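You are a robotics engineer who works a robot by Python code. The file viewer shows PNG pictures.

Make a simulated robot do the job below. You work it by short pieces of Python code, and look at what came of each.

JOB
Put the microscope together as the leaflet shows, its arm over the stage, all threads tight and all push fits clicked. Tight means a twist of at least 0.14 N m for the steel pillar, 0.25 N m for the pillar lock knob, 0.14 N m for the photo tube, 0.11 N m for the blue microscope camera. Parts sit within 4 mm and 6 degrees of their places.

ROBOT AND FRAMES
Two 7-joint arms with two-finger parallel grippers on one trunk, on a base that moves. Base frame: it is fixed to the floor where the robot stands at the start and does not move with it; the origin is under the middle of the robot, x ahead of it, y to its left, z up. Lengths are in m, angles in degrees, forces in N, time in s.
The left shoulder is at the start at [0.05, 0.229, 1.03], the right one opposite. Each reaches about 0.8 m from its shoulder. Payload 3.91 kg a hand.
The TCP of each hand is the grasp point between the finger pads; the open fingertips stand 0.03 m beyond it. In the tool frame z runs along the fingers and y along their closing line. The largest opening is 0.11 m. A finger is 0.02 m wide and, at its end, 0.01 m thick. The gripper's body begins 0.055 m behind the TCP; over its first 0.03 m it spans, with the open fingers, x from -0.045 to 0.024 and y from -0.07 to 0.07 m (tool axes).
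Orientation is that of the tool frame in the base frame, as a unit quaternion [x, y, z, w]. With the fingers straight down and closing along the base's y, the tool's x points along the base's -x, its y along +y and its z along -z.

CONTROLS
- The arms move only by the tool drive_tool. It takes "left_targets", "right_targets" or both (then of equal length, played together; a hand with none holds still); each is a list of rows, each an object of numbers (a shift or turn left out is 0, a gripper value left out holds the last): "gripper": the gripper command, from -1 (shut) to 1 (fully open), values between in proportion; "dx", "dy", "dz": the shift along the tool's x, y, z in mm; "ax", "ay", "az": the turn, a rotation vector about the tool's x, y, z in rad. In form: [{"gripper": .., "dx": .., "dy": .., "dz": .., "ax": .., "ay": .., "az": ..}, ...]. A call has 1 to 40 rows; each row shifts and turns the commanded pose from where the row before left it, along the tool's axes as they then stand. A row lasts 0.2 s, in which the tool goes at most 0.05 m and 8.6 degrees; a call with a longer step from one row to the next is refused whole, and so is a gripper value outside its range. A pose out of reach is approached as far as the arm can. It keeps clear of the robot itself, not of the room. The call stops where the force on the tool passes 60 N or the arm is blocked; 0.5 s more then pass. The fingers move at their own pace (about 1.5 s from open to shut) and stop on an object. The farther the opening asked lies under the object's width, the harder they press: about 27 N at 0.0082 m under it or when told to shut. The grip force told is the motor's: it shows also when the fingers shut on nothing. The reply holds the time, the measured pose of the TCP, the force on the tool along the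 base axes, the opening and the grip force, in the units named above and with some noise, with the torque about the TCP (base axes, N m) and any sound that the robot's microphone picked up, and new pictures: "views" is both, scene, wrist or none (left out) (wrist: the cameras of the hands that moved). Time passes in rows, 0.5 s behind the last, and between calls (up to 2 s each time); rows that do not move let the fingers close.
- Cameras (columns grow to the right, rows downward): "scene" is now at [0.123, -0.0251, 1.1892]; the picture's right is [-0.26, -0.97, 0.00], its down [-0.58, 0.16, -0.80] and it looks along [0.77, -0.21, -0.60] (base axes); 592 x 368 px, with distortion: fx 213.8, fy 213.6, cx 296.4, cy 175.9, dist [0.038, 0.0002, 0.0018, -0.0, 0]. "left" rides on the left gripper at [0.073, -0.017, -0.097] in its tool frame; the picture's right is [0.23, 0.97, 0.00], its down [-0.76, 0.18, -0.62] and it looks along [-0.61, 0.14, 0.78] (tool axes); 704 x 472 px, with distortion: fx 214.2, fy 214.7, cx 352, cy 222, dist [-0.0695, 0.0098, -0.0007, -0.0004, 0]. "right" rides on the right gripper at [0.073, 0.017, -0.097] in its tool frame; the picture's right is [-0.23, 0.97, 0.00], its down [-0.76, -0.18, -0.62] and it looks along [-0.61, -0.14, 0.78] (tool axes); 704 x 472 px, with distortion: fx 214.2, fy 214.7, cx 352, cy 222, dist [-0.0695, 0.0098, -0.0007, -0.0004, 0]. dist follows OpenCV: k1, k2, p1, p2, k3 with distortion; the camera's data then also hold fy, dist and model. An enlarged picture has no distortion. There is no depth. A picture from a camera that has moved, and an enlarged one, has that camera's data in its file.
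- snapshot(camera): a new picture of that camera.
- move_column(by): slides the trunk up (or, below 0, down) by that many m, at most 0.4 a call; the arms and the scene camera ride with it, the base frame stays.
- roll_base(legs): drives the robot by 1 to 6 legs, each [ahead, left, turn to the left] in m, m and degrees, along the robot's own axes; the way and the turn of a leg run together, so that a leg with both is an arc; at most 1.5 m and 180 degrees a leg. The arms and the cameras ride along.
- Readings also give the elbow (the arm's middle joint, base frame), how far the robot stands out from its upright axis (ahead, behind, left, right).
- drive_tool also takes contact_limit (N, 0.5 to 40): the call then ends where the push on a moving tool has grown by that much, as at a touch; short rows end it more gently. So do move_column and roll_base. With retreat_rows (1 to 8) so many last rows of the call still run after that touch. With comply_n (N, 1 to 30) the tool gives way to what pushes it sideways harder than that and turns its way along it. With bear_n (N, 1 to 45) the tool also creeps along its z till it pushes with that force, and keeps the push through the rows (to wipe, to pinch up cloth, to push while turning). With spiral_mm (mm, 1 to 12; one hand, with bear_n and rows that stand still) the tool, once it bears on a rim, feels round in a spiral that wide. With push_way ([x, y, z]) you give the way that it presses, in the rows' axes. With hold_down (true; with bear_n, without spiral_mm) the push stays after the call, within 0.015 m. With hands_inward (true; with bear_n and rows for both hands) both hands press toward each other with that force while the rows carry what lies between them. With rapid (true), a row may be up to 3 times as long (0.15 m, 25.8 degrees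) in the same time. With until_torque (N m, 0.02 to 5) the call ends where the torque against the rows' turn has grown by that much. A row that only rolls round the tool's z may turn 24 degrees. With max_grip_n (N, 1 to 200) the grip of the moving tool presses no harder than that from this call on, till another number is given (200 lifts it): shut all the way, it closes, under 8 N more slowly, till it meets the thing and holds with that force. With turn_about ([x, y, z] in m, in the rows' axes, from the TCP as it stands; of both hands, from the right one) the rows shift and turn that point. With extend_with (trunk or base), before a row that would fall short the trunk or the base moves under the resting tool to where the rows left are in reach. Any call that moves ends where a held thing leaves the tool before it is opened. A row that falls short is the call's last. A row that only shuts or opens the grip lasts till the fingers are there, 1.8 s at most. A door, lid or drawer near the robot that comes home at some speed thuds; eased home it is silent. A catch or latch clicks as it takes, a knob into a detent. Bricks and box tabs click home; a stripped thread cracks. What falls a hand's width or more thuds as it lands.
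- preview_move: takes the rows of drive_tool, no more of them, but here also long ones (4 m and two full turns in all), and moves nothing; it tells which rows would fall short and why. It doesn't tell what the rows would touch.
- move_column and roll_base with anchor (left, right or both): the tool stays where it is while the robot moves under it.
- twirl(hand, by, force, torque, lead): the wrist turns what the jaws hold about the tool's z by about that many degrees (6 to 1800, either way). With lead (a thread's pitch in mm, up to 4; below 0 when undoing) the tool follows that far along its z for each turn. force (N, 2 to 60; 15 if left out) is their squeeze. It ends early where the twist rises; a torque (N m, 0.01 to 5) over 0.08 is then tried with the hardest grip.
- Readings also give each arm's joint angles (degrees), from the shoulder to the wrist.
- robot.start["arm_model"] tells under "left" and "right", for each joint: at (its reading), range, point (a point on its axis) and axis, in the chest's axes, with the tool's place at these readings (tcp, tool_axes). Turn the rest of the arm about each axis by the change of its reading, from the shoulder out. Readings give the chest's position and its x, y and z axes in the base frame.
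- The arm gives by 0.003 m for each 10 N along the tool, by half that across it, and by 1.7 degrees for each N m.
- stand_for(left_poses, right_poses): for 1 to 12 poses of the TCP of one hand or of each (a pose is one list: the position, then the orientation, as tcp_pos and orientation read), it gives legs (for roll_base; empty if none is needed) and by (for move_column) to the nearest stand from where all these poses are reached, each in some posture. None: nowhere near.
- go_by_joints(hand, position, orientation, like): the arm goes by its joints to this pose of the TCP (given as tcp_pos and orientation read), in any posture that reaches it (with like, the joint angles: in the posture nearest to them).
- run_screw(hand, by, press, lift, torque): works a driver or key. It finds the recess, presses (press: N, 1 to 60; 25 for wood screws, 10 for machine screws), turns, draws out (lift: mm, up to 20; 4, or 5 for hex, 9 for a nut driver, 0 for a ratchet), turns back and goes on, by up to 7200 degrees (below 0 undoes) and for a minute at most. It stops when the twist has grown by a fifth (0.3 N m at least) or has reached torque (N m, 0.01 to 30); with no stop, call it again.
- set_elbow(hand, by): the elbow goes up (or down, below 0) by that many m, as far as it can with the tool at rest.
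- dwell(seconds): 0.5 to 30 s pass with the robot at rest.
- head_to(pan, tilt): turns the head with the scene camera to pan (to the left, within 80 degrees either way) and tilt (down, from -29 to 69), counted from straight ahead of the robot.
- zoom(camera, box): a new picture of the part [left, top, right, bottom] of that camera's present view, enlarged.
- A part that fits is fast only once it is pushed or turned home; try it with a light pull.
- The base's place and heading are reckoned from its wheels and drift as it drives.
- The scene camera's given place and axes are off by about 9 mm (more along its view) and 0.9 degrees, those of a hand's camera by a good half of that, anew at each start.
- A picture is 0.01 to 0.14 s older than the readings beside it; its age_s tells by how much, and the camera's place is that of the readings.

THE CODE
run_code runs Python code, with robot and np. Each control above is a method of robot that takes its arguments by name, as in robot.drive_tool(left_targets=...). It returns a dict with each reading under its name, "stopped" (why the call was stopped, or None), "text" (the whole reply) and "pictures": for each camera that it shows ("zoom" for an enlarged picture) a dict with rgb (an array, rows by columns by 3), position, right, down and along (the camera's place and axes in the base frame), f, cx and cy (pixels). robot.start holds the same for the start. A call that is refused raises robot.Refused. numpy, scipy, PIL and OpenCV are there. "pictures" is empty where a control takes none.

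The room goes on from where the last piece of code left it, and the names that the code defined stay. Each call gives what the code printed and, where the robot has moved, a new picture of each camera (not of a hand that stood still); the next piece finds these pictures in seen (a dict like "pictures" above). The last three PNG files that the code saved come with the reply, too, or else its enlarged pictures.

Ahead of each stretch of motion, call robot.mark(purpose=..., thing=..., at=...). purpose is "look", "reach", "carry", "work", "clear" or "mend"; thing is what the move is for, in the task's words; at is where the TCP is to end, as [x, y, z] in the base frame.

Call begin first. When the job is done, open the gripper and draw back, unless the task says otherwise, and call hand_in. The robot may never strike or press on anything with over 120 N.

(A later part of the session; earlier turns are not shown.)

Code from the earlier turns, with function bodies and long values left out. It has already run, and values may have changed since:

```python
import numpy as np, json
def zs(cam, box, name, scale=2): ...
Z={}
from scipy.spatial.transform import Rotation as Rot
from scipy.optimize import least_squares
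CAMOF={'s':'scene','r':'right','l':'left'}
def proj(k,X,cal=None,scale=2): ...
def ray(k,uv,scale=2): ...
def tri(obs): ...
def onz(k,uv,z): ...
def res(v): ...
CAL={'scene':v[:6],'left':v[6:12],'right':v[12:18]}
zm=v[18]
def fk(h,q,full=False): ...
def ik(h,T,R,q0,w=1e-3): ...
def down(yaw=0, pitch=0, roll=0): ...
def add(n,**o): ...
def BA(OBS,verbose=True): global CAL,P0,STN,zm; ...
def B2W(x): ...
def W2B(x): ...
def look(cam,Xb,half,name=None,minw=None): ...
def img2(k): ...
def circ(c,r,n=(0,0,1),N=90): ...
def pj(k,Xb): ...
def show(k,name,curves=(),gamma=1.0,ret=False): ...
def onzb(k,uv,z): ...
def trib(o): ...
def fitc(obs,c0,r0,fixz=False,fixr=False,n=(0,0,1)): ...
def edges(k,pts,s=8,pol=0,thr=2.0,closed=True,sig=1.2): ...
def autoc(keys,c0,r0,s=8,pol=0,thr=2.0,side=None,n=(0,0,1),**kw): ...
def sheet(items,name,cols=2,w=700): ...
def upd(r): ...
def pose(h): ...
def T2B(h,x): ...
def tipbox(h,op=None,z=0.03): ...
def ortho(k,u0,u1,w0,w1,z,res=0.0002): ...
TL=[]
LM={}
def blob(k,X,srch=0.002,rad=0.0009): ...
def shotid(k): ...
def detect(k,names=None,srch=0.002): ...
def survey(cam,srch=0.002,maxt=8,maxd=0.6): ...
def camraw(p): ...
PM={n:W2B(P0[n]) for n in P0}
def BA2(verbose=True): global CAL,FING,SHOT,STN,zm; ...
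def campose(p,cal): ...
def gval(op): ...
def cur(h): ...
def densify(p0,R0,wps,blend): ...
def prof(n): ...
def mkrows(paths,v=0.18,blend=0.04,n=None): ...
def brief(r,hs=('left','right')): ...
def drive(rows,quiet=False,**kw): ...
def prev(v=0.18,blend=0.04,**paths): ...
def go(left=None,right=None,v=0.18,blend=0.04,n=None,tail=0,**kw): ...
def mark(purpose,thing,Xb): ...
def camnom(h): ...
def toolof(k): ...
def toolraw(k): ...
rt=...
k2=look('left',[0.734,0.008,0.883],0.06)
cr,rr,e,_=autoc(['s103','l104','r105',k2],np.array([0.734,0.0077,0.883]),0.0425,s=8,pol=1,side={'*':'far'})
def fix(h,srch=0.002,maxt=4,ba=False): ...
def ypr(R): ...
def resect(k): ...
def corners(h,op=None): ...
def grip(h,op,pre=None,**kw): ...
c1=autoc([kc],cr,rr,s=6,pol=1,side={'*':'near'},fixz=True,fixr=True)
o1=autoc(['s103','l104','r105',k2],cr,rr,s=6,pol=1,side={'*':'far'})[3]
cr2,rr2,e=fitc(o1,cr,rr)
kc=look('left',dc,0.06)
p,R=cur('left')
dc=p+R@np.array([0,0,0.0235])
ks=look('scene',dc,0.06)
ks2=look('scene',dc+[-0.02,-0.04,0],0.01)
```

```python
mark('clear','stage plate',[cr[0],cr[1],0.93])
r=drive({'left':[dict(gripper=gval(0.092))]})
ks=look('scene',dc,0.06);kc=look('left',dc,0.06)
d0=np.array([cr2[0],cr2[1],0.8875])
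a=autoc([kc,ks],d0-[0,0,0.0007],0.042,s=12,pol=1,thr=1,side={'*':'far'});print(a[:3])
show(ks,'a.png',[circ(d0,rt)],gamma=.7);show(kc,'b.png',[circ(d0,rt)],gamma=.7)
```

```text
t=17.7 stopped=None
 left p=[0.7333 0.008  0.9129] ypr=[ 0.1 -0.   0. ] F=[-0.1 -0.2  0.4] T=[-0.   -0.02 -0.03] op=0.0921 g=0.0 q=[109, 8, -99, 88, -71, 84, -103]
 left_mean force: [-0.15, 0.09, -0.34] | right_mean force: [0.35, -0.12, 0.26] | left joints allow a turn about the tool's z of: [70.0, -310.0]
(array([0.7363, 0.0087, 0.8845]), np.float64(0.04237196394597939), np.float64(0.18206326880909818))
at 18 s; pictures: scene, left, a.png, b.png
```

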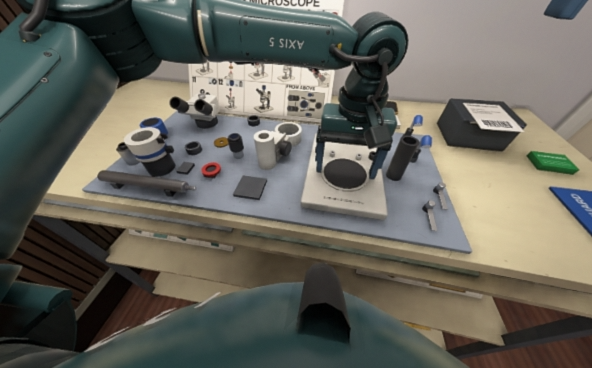

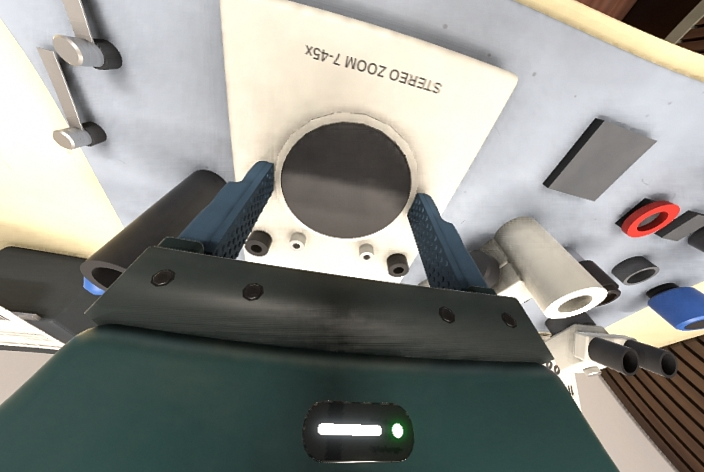

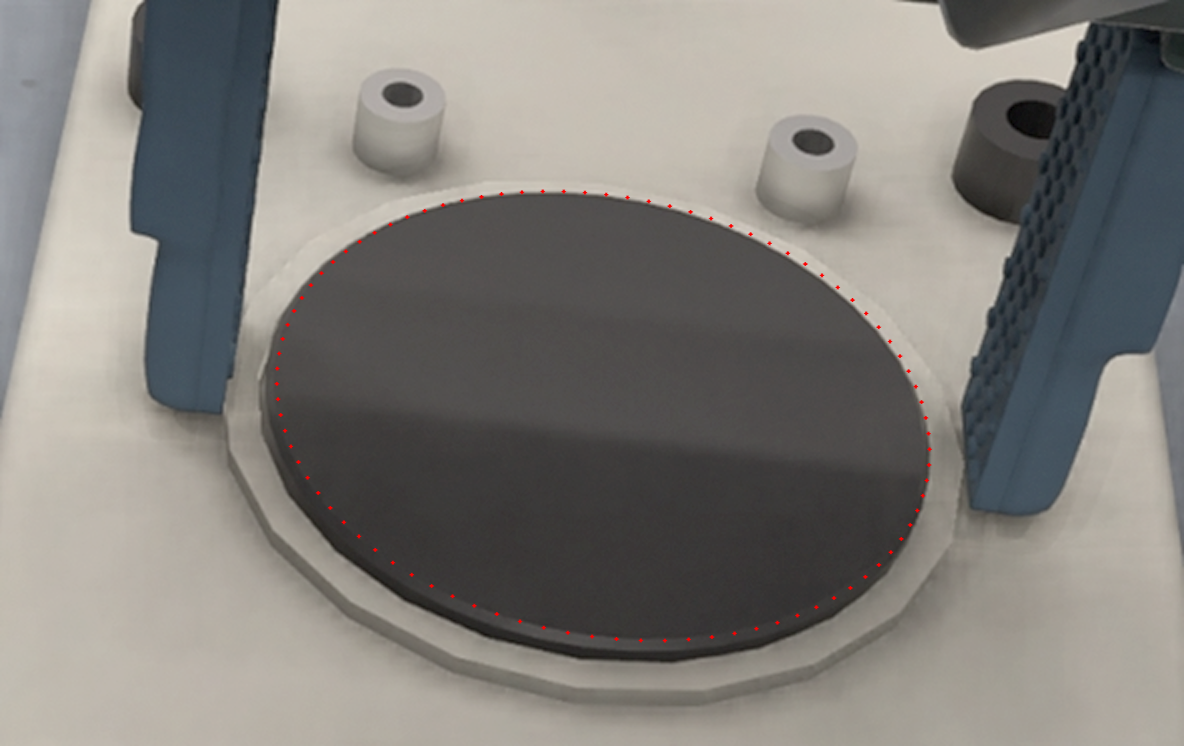

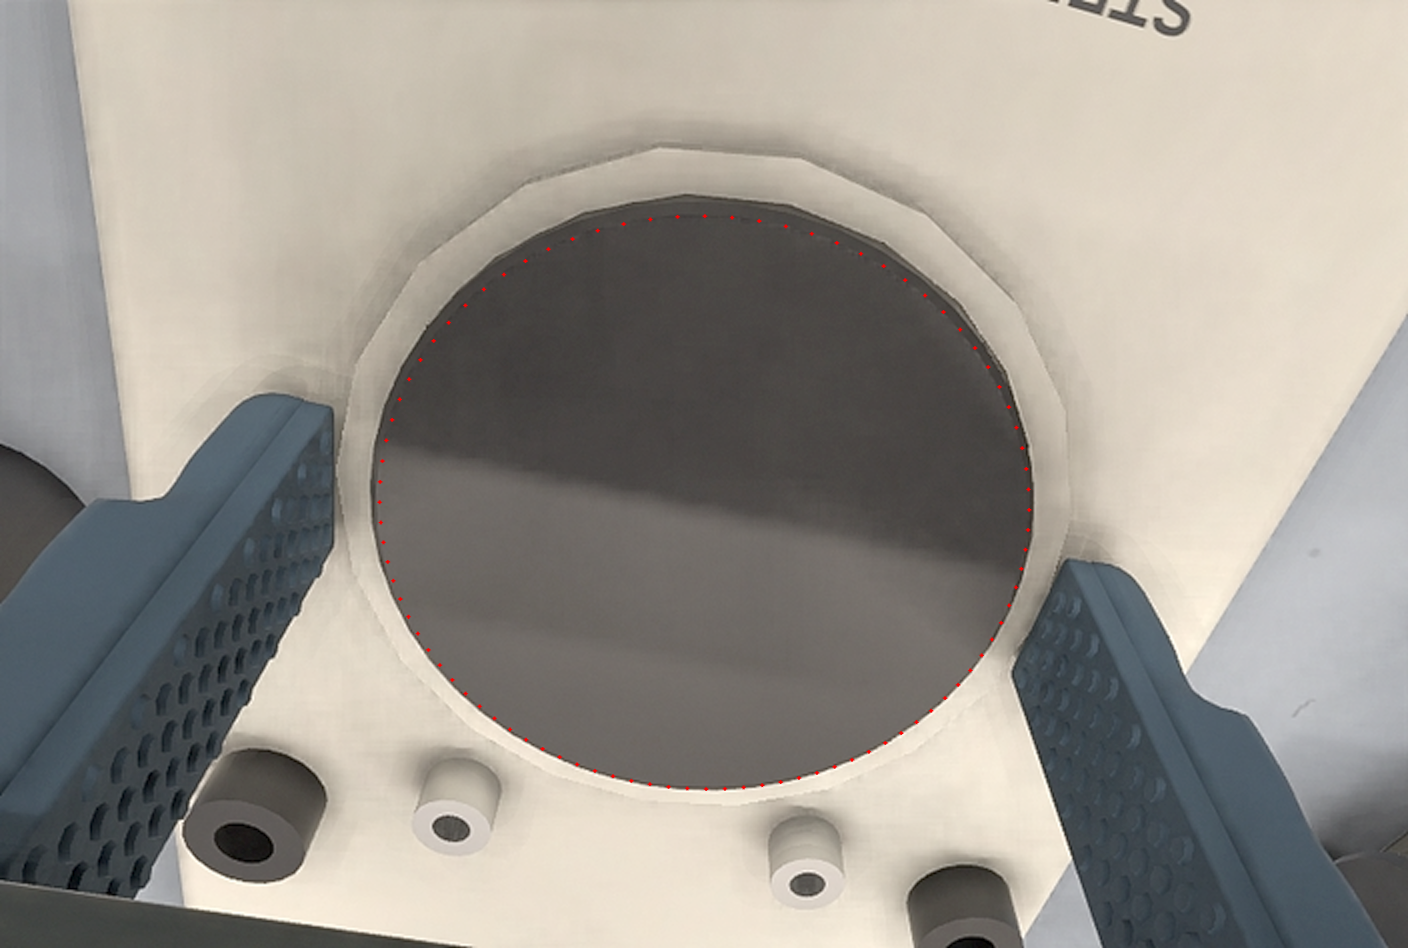

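```python
def fitt(obs,c0,r0,n0=(0,0,1),fixr=True):
    rays=[(W2B(o),W2B(d)) for k,L in obs.items() for uv in L for o,d in [ray(k,uv)]]
    O=np.array([a for a,b in rays]);D=np.array([b for a,b in rays]);n0=np.array(n0,float)
    a=np.cross([0,1,0],n0);a/=np.linalg.norm(a);b=np.cross(n0,a)
    def f(v):
        c=v[:3];n=n0+a*v[4]+b*v[5];n/=np.linalg.norm(n);t=((c-O)@n)/(D@n);X=O+D*t[:,None];rad=X-c;L=np.linalg.norm(rad,axis=1)
        tan=np.cross(n,rad/L[:,None]);nn=np.cross(tan,D);nn/=np.linalg.norm(nn,axis=1)[:,None];w=np.abs((nn*rad/L[:,None]).sum(1))
        return np.r_[(L-v[3])*w*1000,(v[3]-r0)*(1e5 if fixr else 1e-2),v[4:]*0.01]
    s=least_squares(f,np.r_[c0,r0,0,0],x_scale=1e-3,loss='soft_l1',f_scale=0.1);v=s.x;n=n0+a*v[4]+b*v[5]
    return v[:3],v[3],n/np.linalg.norm(n),np.sqrt(np.mean(s.fun[:-3]**2))
print(fitt({ks:[(274,385),(300,470),(400,570),(520,622),(650,641),(800,616),(900,540),(926,460),(880,336),(770,247),(560,193),(400,218),(310,284)],kc:[(379,490),(700,216),(540,254),(430,345),(880,258),(1000,385),(1031,500),(700,789),(900,735),(520,734)]},d0,0.0412))
k1=look('scene',d0+[0,0.035,0],0.012,'a.png');k2=look('left',[0.79,0.037,0.89],0.035,'b.png');k3=look('left',[0.79,-0.03,0.89],0.035,'c.png');print(k1,k2,k3)
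```

```text
(array([0.7344, 0.0087, 0.8872]), np.float64(0.041200010910243404), array([ 0.0019, -0.0081,  1.    ]), np.float64(0.13558803072119927))
s184 l185 l186
at 18 s; pictures: a.png, b.png, c.png
```

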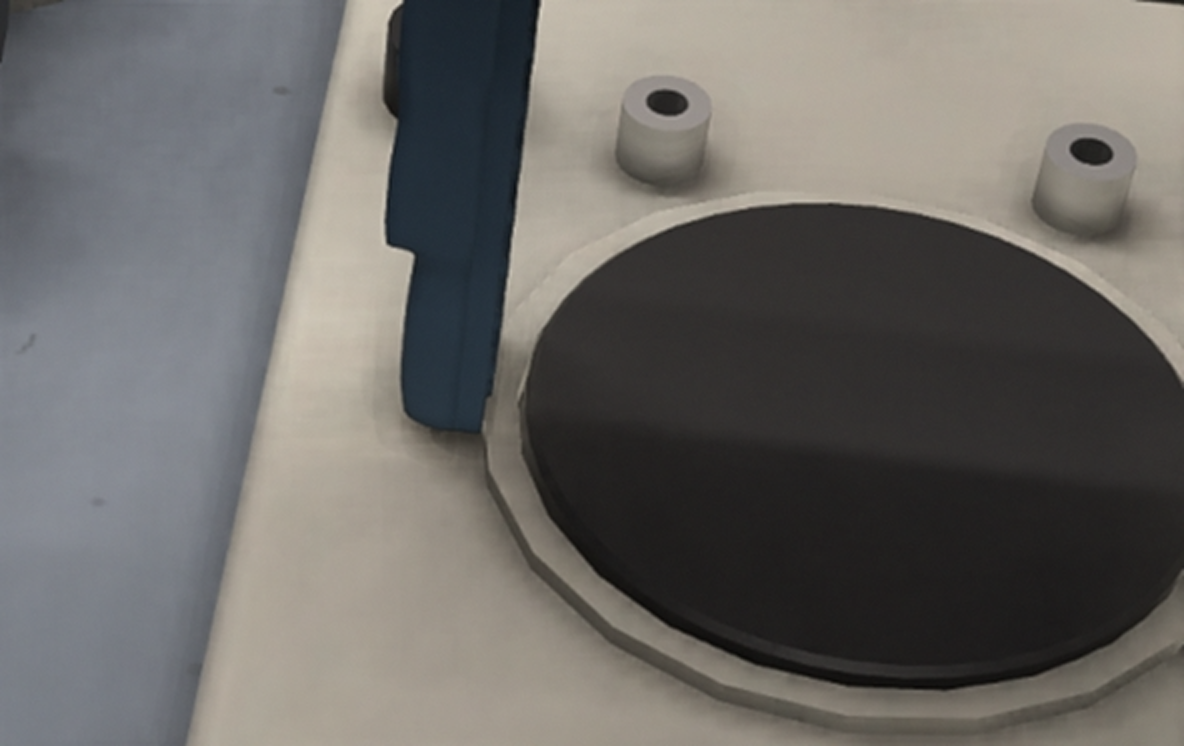

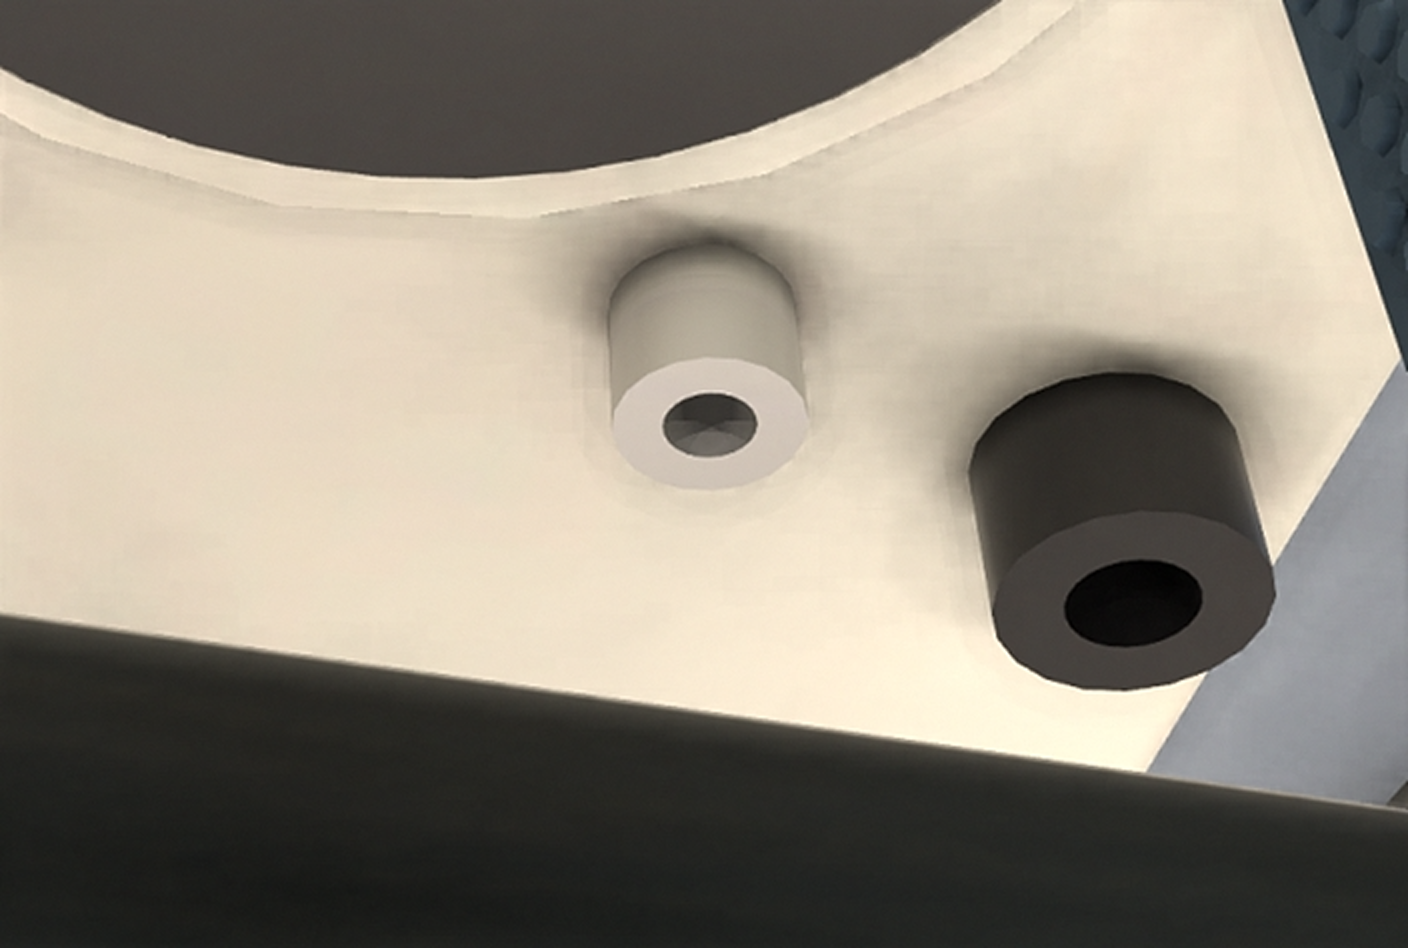

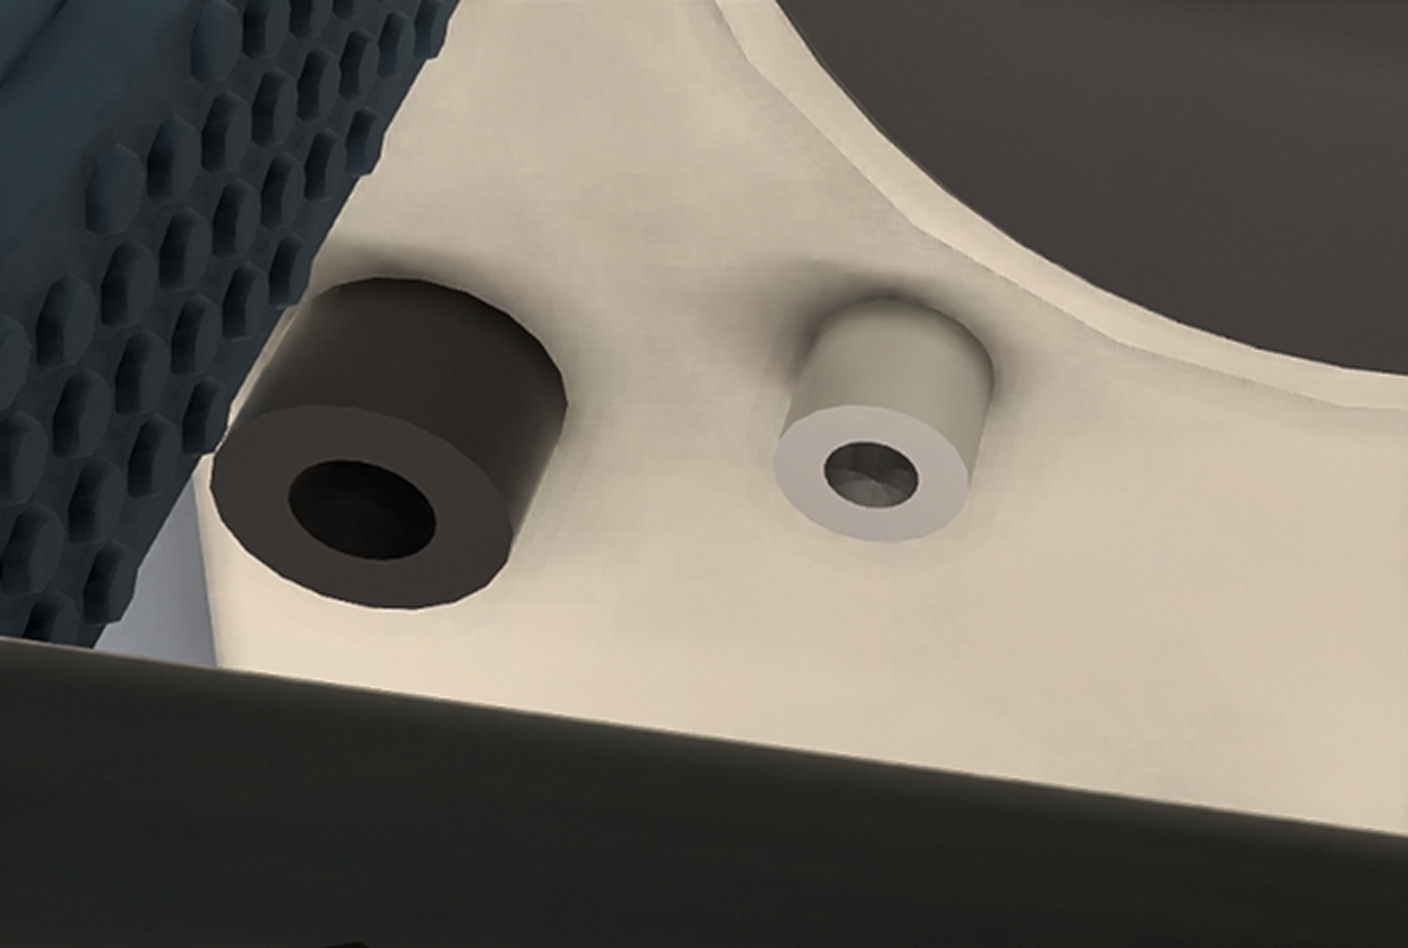

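```python
SK={}
for n,k,c0,r0,pol in [('clipL','l185',LM['clipsockL'],0.003,1),('lampL','l185',LM['lampsockL'],0.0043,1),('clipR','l186',LM['clipsockR'],0.003,1),('lampR','l186',LM['lampsockR'],0.0043,1)]:
    c,r_,e,o=autoc([k,'s103','l104'],c0,r0,s=12,pol=pol,thr=1);SK[n]=c;print(n,c,r_,e,{a:len(b) for a,b in o.items()})
mark('work','stage plate',[cr[0],cr[1],0.917])
p,R=cur('left')
r=go(left=[([p[0],p[1],0.922],R)],n=2)
r=drive({'left':[dict(gripper=gval(0.06))]},quiet=True)
r=drive({'left':[dict(dz=0.0)]*8},bear_n=20)
k=fix('left',maxt=2)
```

```text
clipL [0.7878 0.0361 0.8906] 0.0027828007325384793 0.1360769994703192 {'l185': 45, 's103': 90, 'l104': 90}
lampL [0.7954 0.0662 0.8936] 0.0042797994517251884 0.2941931007887511 {'l185': 88, 's103': 90, 'l104': 67}
clipR [ 0.7877 -0.02    0.8906] 0.002798027495748247 0.1348270446349972 {'l186': 49, 's103': 90, 'l104': 90}
lampR [ 0.7957 -0.0501  0.8925] 0.004292080337025877 0.14138657643026767 {'l186': 38, 's103': 90, 'l104': 90}
t=18.5 stopped=None
 left p=[0.734  0.0088 0.9179] ypr=[ 0.1 -0.   0. ] F=[-0.2 -0.1 -0.5] T=[0.01 0.   0.01] op=0.0921 g=0.0 q=[109, 8, -99, 88, -71, 85, -103]
 left joints allow a turn about the tool's z of: [70.0, -310.0]
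  err left [ 0.6  0.8 -4.1] [0. 0. 0.] rows 2
t=21.1 stopped=None
 left p=[0.7333 0.0092 0.9153] ypr=[ 0.1   0.24 -0.08] F=[-1.1  1.9 19.8] T=[ 0.13  0.17 -0.03] op=0.0599 g=0.0 q=[109, 8, -99, 88, -71, 85, -103]
 left_mean force: [0.0, 1.49, 16.7] | right_mean force: [-0.31, 0.04, -0.23] | left joints allow a turn about the tool's z of: [70.0, -310.0]
left ['l187', 'l188'] ['m30', 'm31', 'm23']
 resect 3 res [0.1 0.2 0.2]
 tool [0.7343 0.0093 0.9166] -raw [-1.2  1.1  0. ] -tcp [1.  0.  1.3] ypr [ 0.13  0.12 -0.07]
at 21 s; pictures: scene, left, 206_zoom.png, 207_zoom.png
```

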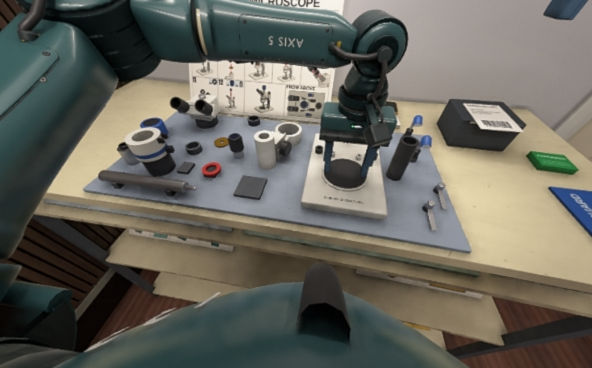

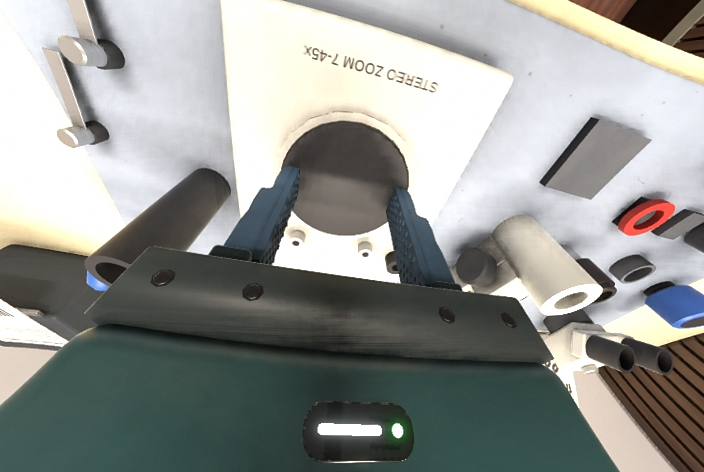

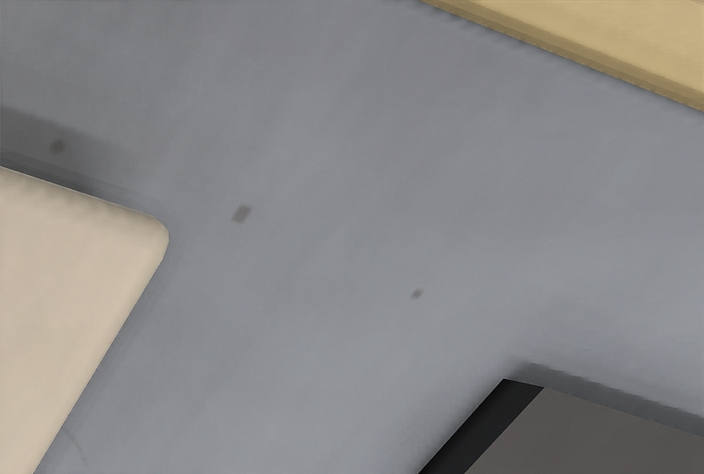

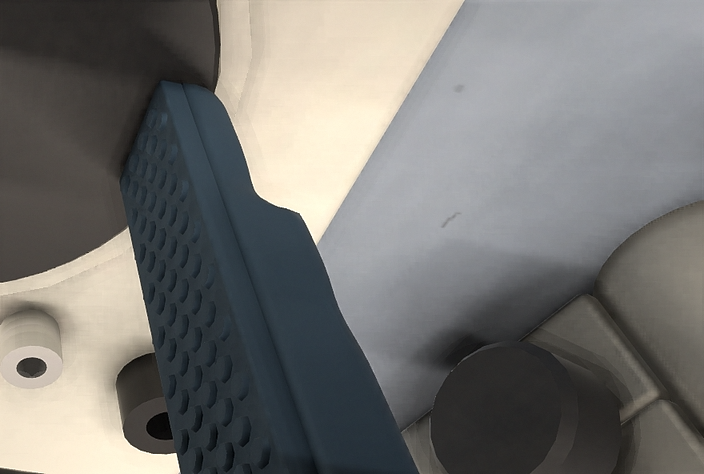

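```python
BA2()
for n in ('clip1top','clip2top','clip1tip','clip2tip'): print(n,PM[n])
k1=look('scene',[0.695,-0.157,0.872],0.035,'a.png');k2=look('left',[0.705,-0.157,0.872],0.04,'b.png');k3=look('scene',[0.865,-0.145,0.905],0.05,'c.png');print(k1,k2,k3)
```

```text
scene [  7.7924   0.8697 -12.5109  13.0811   1.894    0.676 ] +- [0.6 1.6 1.5 1.5 1.4 1.1]
left [ 4.432   0.8216  4.414  -1.7426 -3.5367  5.4642] +- [0.2 1.3 1.7 1.  1.  0.9]
right [-6.0574 -2.2285 -2.4545  0.604  -2.1224  5.5052] +- [0.2 1.3 1.7 1.3 1.2 1. ]
zm 0.8617 0.0021 finger [0.0096 0.0004 0.0275] [0.0001 0.0002 0.0021] cost 57.5 222 shot rms [0.3861 0.3618 0.3081 0.3369 0.4776 0.3654]
outliers [('F', 's109', np.float64(3.6))]
clip1top [ 0.6879 -0.1414  0.8826]
clip2top [ 0.7375 -0.1715  0.8827]
clip1tip [ 0.6429 -0.1408  0.8672]
clip2tip [ 0.6928 -0.1711  0.8669]
s189 l190 s191
at 21 s; pictures: a.png, b.png, c.png
```

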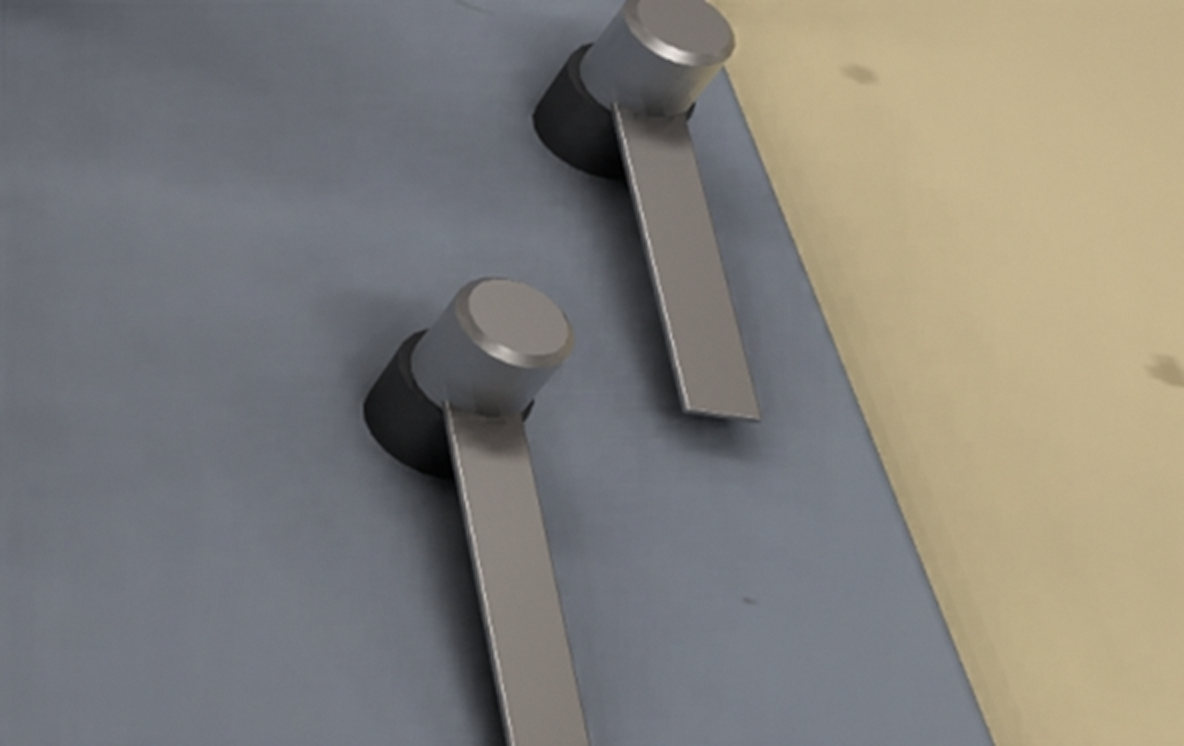

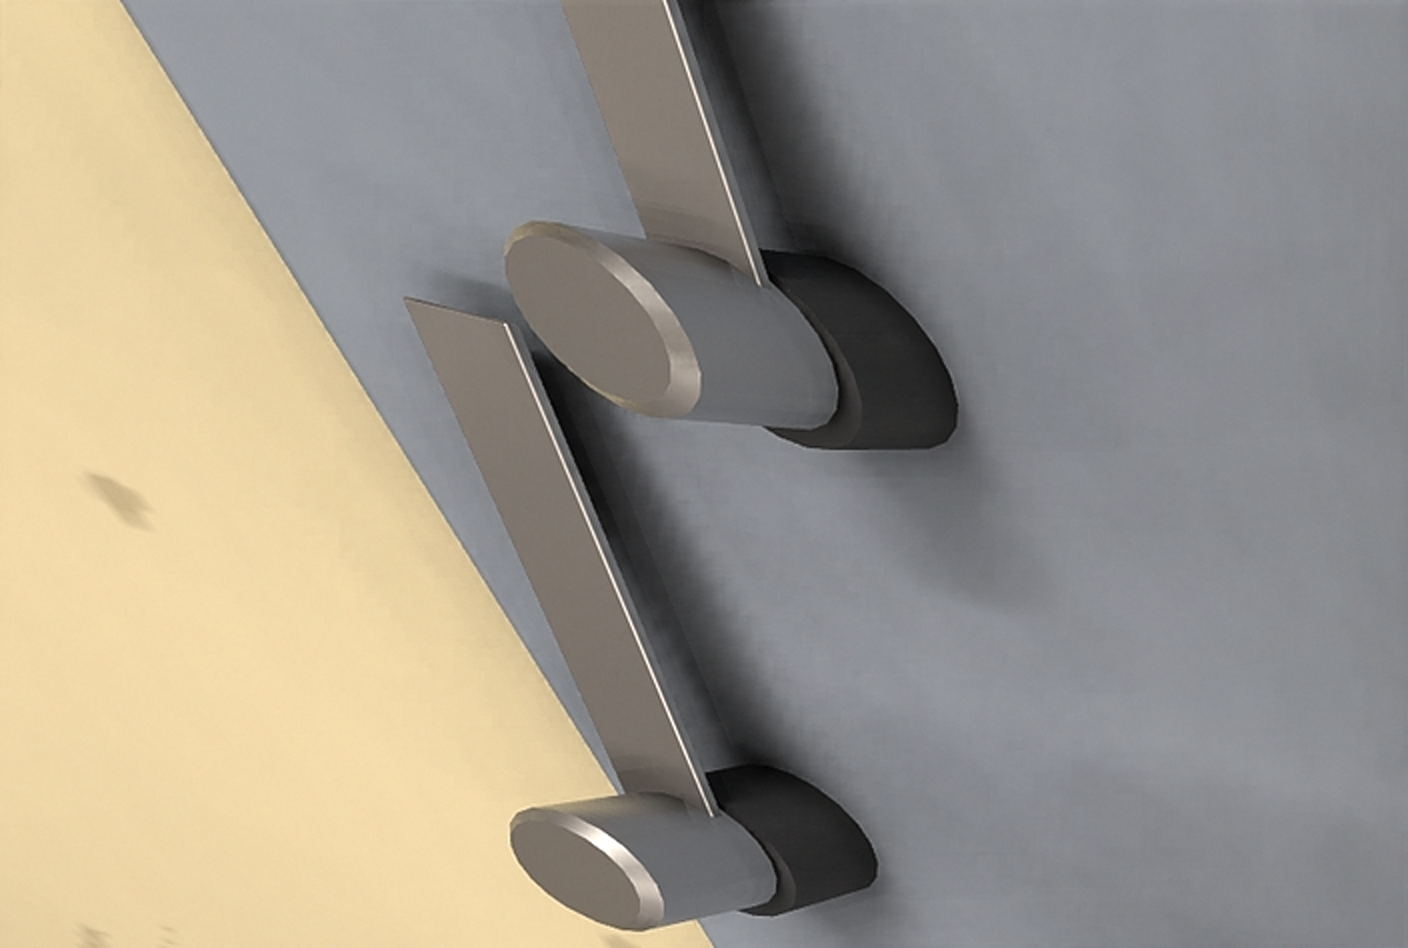

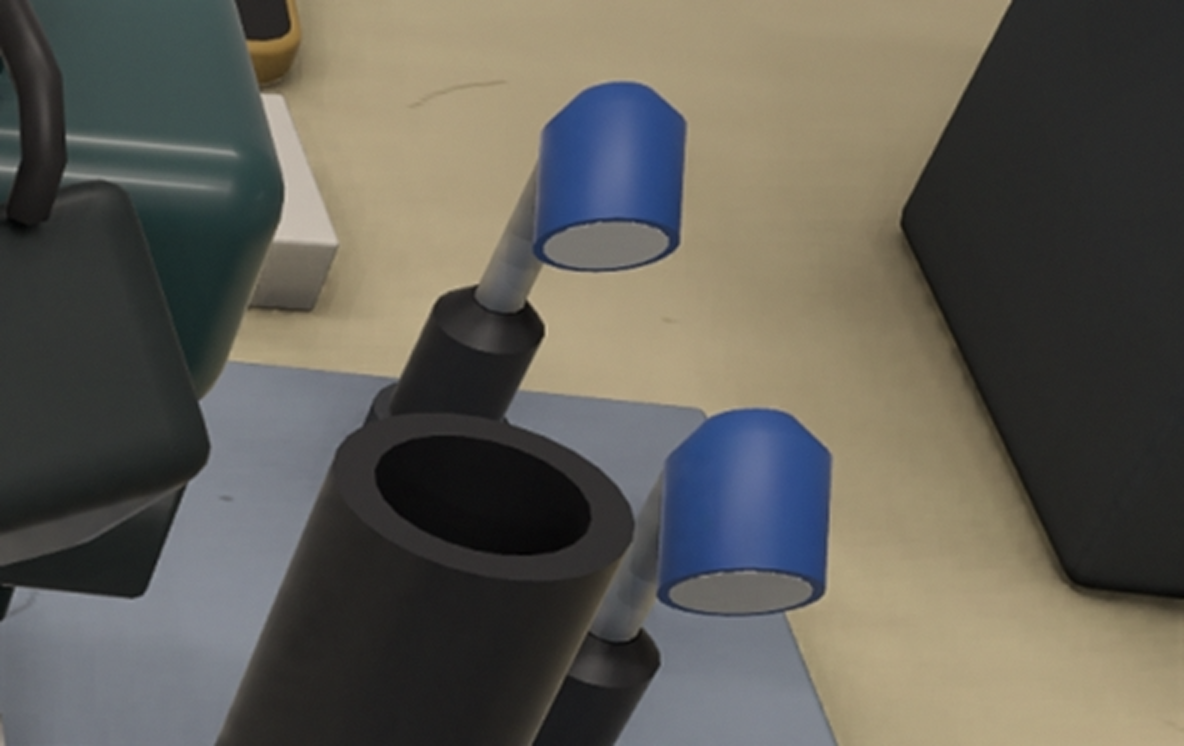

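```python
k1=look('scene',[0.66,0.40,0.89],0.11,'a.png');print(k1)
print(TL)
# earlier top tiles of the left camera
show(TL[12],'b.png');show(TL[13],'c.png')
```

```text
s192
['l112', 'l113', 'l114', 'l115', 'l116', 'l117', 'l118', 'l119', 'l120', 'l121', 'l122', 'l123', 'l124', 'l125', 'l126', 'l127', 'l128', 'l129']
at 21 s; pictures: a.png, b.png, c.png
```

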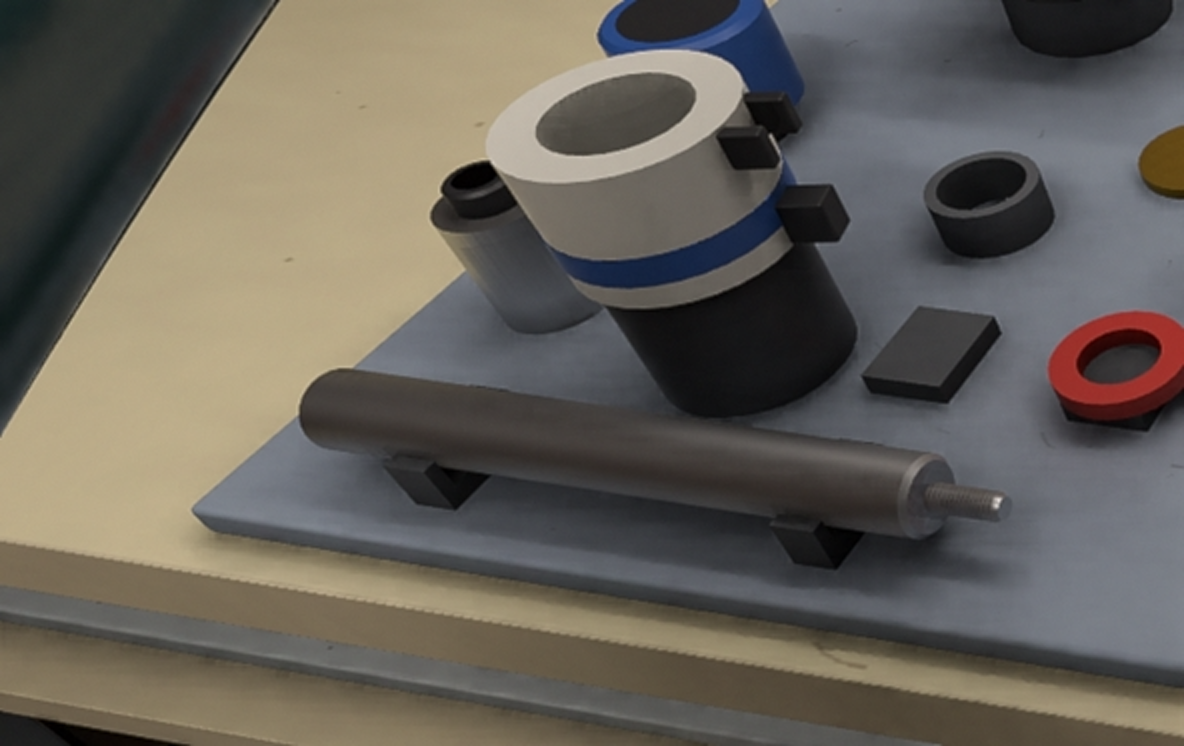

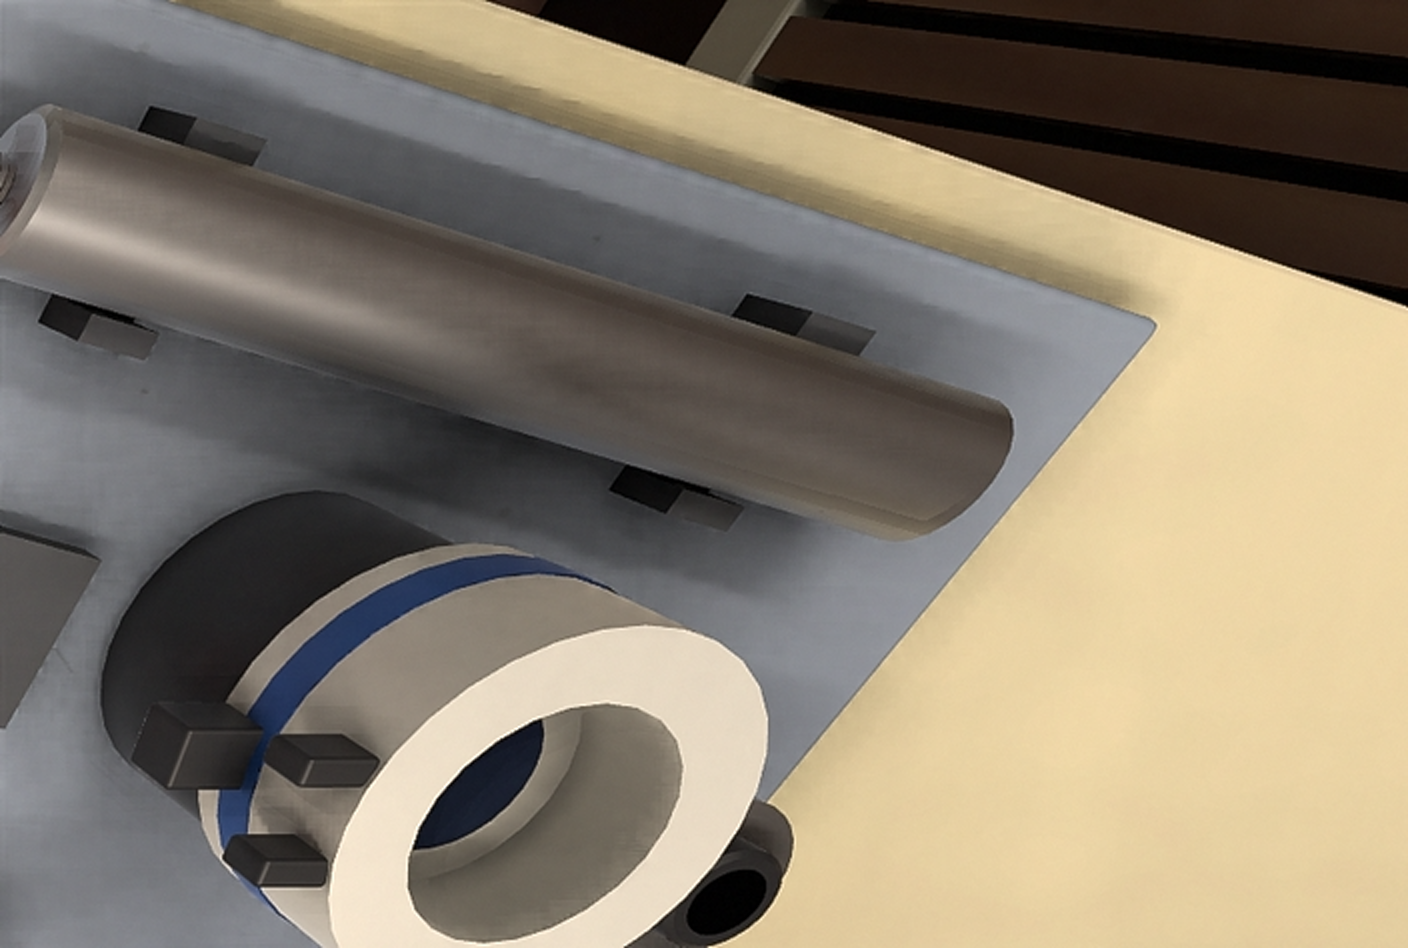

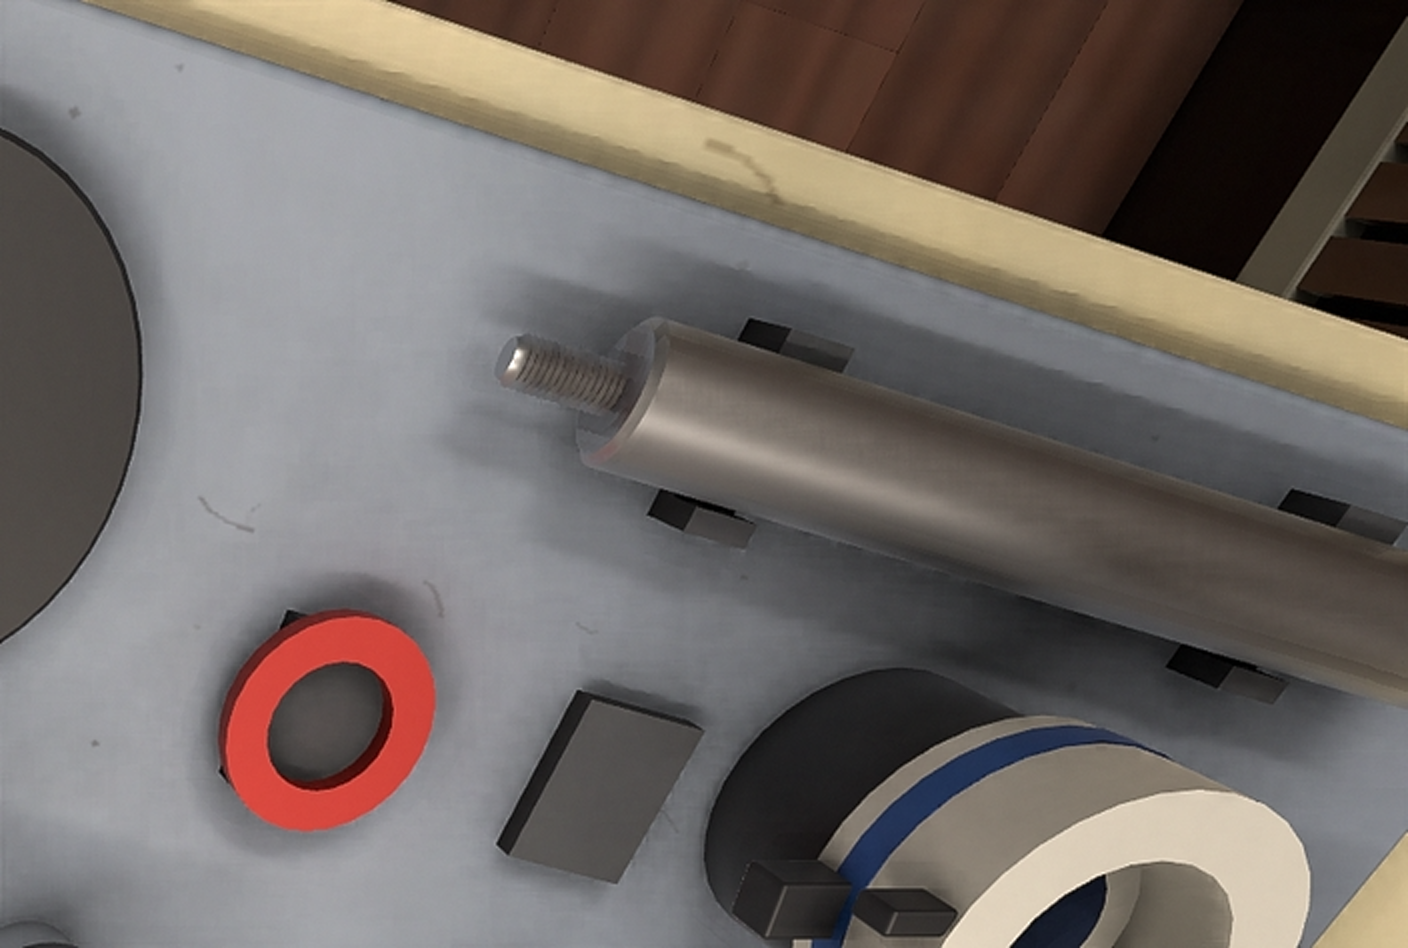

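```python
def campos(k): return W2B(campose(Z[k],CAL[CAMOF[k[0]]])[0])
def sil(k,a,b,r,N=25):
    a=np.asarray(a,float);b=np.asarray(b,float);d=(b-a)/np.linalg.norm(b-a);v=campos(k)-a;v-=d*(v@d);D=np.linalg.norm(v);v/=D;t=np.cross(d,v)
    c=r/D;s=np.sqrt(1-c*c);L=a+np.linspace(0,1,N)[:,None]*(b-a)
    return [L+r*(c*v+sg*s*t) for sg in(1,-1)]
def fitcyl(obs,a0,b0,r0,fixr=False,fixdir=False):
    rays=[(W2B(o),W2B(d)) for k,L in obs.items() for uv in L for o,d in [ray(k,uv)]]
    O=np.array([a for a,b in rays]);D=np.array([b for a,b in rays]);a0=np.array(a0,float);b0=np.array(b0,float);d0=(b0-a0)/np.linalg.norm(b0-a0)
    e1=np.cross(d0,[0,1,0] if abs(d0[1])<.9 else [1,0,0]);e1/=np.linalg.norm(e1);e2=np.cross(d0,e1)
    def ab(v): return a0+e1*v[0]+e2*v[1],b0+e1*v[2]+e2*v[3]
    def f(v):
        a,b=ab(v);d=(b-a)/np.linalg.norm(b-a);n=np.cross(D,d);n/=np.linalg.norm(n,axis=1)[:,None]
        return np.r_[(np.abs(((O-a)*n).sum(1))-v[4])*1000,v[:4]*5,(v[4]-r0)*(1e5 if fixr else 1e-1),(v[:2]-v[2:4])*(1e5 if fixdir else 0)]
    s=least_squares(f,np.r_[0,0,0,0,r0],x_scale=1e-3,loss='soft_l1',f_scale=0.1);a,b=ab(s.x)
    return a,b,s.x[4],np.median(np.abs(s.fun[:-7]))
def autocyl(spec,a0,b0,r0,s=12,thr=1.5,**kw):
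    """spec: {key:(t0,t1)} part of the axis to use in each picture"""
    a,b,r=np.array(a0,float),np.array(b0,float),r0
    for it in range(3):
        obs={}
        for k,sp in spec.items():
            t0,t1=sp[:2];obs[k]=[]
            for j,L in enumerate(sil(k,a+(b-a)*t0,a+(b-a)*t1,r)):
                if len(sp)>2 and j!=sp[2]: continue
                obs[k]+=[e for e in edges(k,L,s if it==0 else max(4,s/2.5),0,thr,closed=False) if e is not None]
        a,b,r,e=fitcyl(obs,a0,b0,r0,**kw)
    return a,b,r,e
pa,pb,prad,e=fitcyl({'s192':[(400,374),(700,420),(900,449),(340,448),(600,485),(880,530)],'l124':[(100,122),(500,243),(950,386),(30,286),(400,399),(860,535)]},[0.647,0.305,0.88],[0.647,0.49,0.88],0.011);print(pa,pb,prad,e)
pa,pb,prad,e=autocyl({'s192':(0.03,.95),'l124':(.05,.95),'l125':(.03,.7)},pa,pb,prad,s=6);print(pa,pb,prad,e)
def axt(k,uv,a,b,r=0):
    """axial place of a point seen on a cylinder (r=0: on its axis)"""
    o,d=ray(k,uv);o=W2B(o);d=W2B(d);a=np.array(a,float);ax=(b-a)/np.linalg.norm(b-a)
    op=(o-a)-ax*((o-a)@ax);dp=d-ax*(d@ax);t=-(op@dp)/(dp@dp);m=np.linalg.norm(op+t*dp)
    if m<r: t-=np.sqrt(r*r-m*m)/np.linalg.norm(dp)
    return a+ax*((o+t*d-a)@ax)
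print('end',axt('l124',(988,484),pa,pb,prad),axt('s192',(300,410),pa,pb,prad),'shoulder',axt('l125',(652,400),pa,pb,prad),axt('s192',(899,495),pa,pb,prad),'tip',axt('l125',(506,361),pa,pb),axt('s192',(1002,506),pa,pb))
zc,zr,e,_=autoc(['s192','l124','l11'],PM['zoomtop'],0.019,s=14,pol=1);print('zoom bore',zc,zr,e)
zo,zR,e,_=autoc(['s192','l124','l11'],zc,0.030,s=14,pol=-1);print('zoom outer',zo,zR,e)
print(fitc({'l125':[(705,840),(760,730),(900,668),(830,683)],'s192':[(857,335),(730,415),(800,395),(680,403)]},np.array([zc[0],zc[1],zm]),0.026,fixz=True))
```

```text
[0.6477 0.305  0.8784] [0.6483 0.49   0.8796] 0.01079947980515682 0.24590889326980056
[0.6476 0.305  0.8788] [0.6481 0.49   0.8787] 0.011007062991831656 0.04263747065018017
end [0.6481 0.4741 0.8787] [0.6481 0.4732 0.8787] shoulder [0.6476 0.3052 0.8788] [0.6476 0.3045 0.8788] tip [0.6475 0.284  0.8788] [0.6475 0.2842 0.8788]
zoom bore [0.7008 0.3939 0.9466] 0.018078733216734064 0.19344250868818497
zoom outer [0.7008 0.3938 0.9466] 0.02901143859543106 0.2629366082185203
(array([0.7008, 0.3932, 0.8617]), np.float64(0.024236193410590152), np.float64(0.7256679355014851))
at 21 s; pictures: none, as the robot has not moved
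```

```python
def Ry(a): return Rot.from_euler('y',a,degrees=True).as_matrix()
def Rx(a): return Rot.from_euler('x',a,degrees=True).as_matrix()
def Rz(a): return Rot.from_euler('z',a,degrees=True).as_matrix()
TIP=0.0294
Rp=Ry(-25)@down(90);print(Rp)
pg=np.array([0.6479,0.40,0.8788])-Rp[:,2]*(TIP-0.006)
ph=pg-Rp[:,2]*0.055
k=fix('right',maxt=2)
L=[([0.734,0.009,1.0],down(0),None),([0.64,0.25,1.03],Ry(-12)@down(55),0.03),(ph-Rp[:,2]*0.04,Rp),(ph,Rp)]
c1=PM['clip1top']
Rr_=[([c1[0],c1[1],1.03],down(0),0.028),([c1[0],c1[1],0.93],down(0))]
prev(left=L,right=Rr_)
mark('reach','stage clip',[c1[0],c1[1],0.903])
r=go(left=L,right=Rr_,v=0.2)
```

```text
[[-0.     -0.9063  0.4226]
 [-1.      0.      0.    ]
 [-0.     -0.4226 -0.9063]]
right ['r193', 'r194'] ['m30', 'm31', 'm32', 'n1', 'm15', 'm28']
 resect 6 res [0.3 0.1 0.2 0.4 0.2 0.6]
 tool [ 0.6619 -0.1732  1.1735] -raw [0.4 1.3 0.1] -tcp [-1.6  0.4  0.9] ypr [0.49 0.03 0.08]
20 every row is in reach
t=25.2 stopped=None
 left p=[0.6153 0.4002 0.9391] ypr=[ 89.92   0.17 -24.76] F=[-0.4 -0.5 -0.1] T=[-0.01  0.02 -0.01] op=0.0299 g=0.0 q=[133, 102, -107, 142, -92, 93, -50]
 right p=[ 0.6898 -0.1421  0.929 ] ypr=[-0.13  0.03 -0.23] F=[0.  0.  0.3] T=[ 0.03 -0.02  0.02] op=0.0278 g=0.1 q=[127, 48, -116, 119, -68, 81, -116]
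 left joints allow a turn about the tool's z of: [120.0, -220.0] | right joints allow a turn about the tool's z of: [300.0, -60.0]
  err left [  0.6   0.2 -10.8] [ 0.17  0.24 -0.08] rows 18
  err right [ 1.9 -0.7 -1. ] [-0.23 -0.03 -0.13] rows 18
at 25 s; pictures: scene, right, left, 218_zoom.png, 219_zoom.png
```

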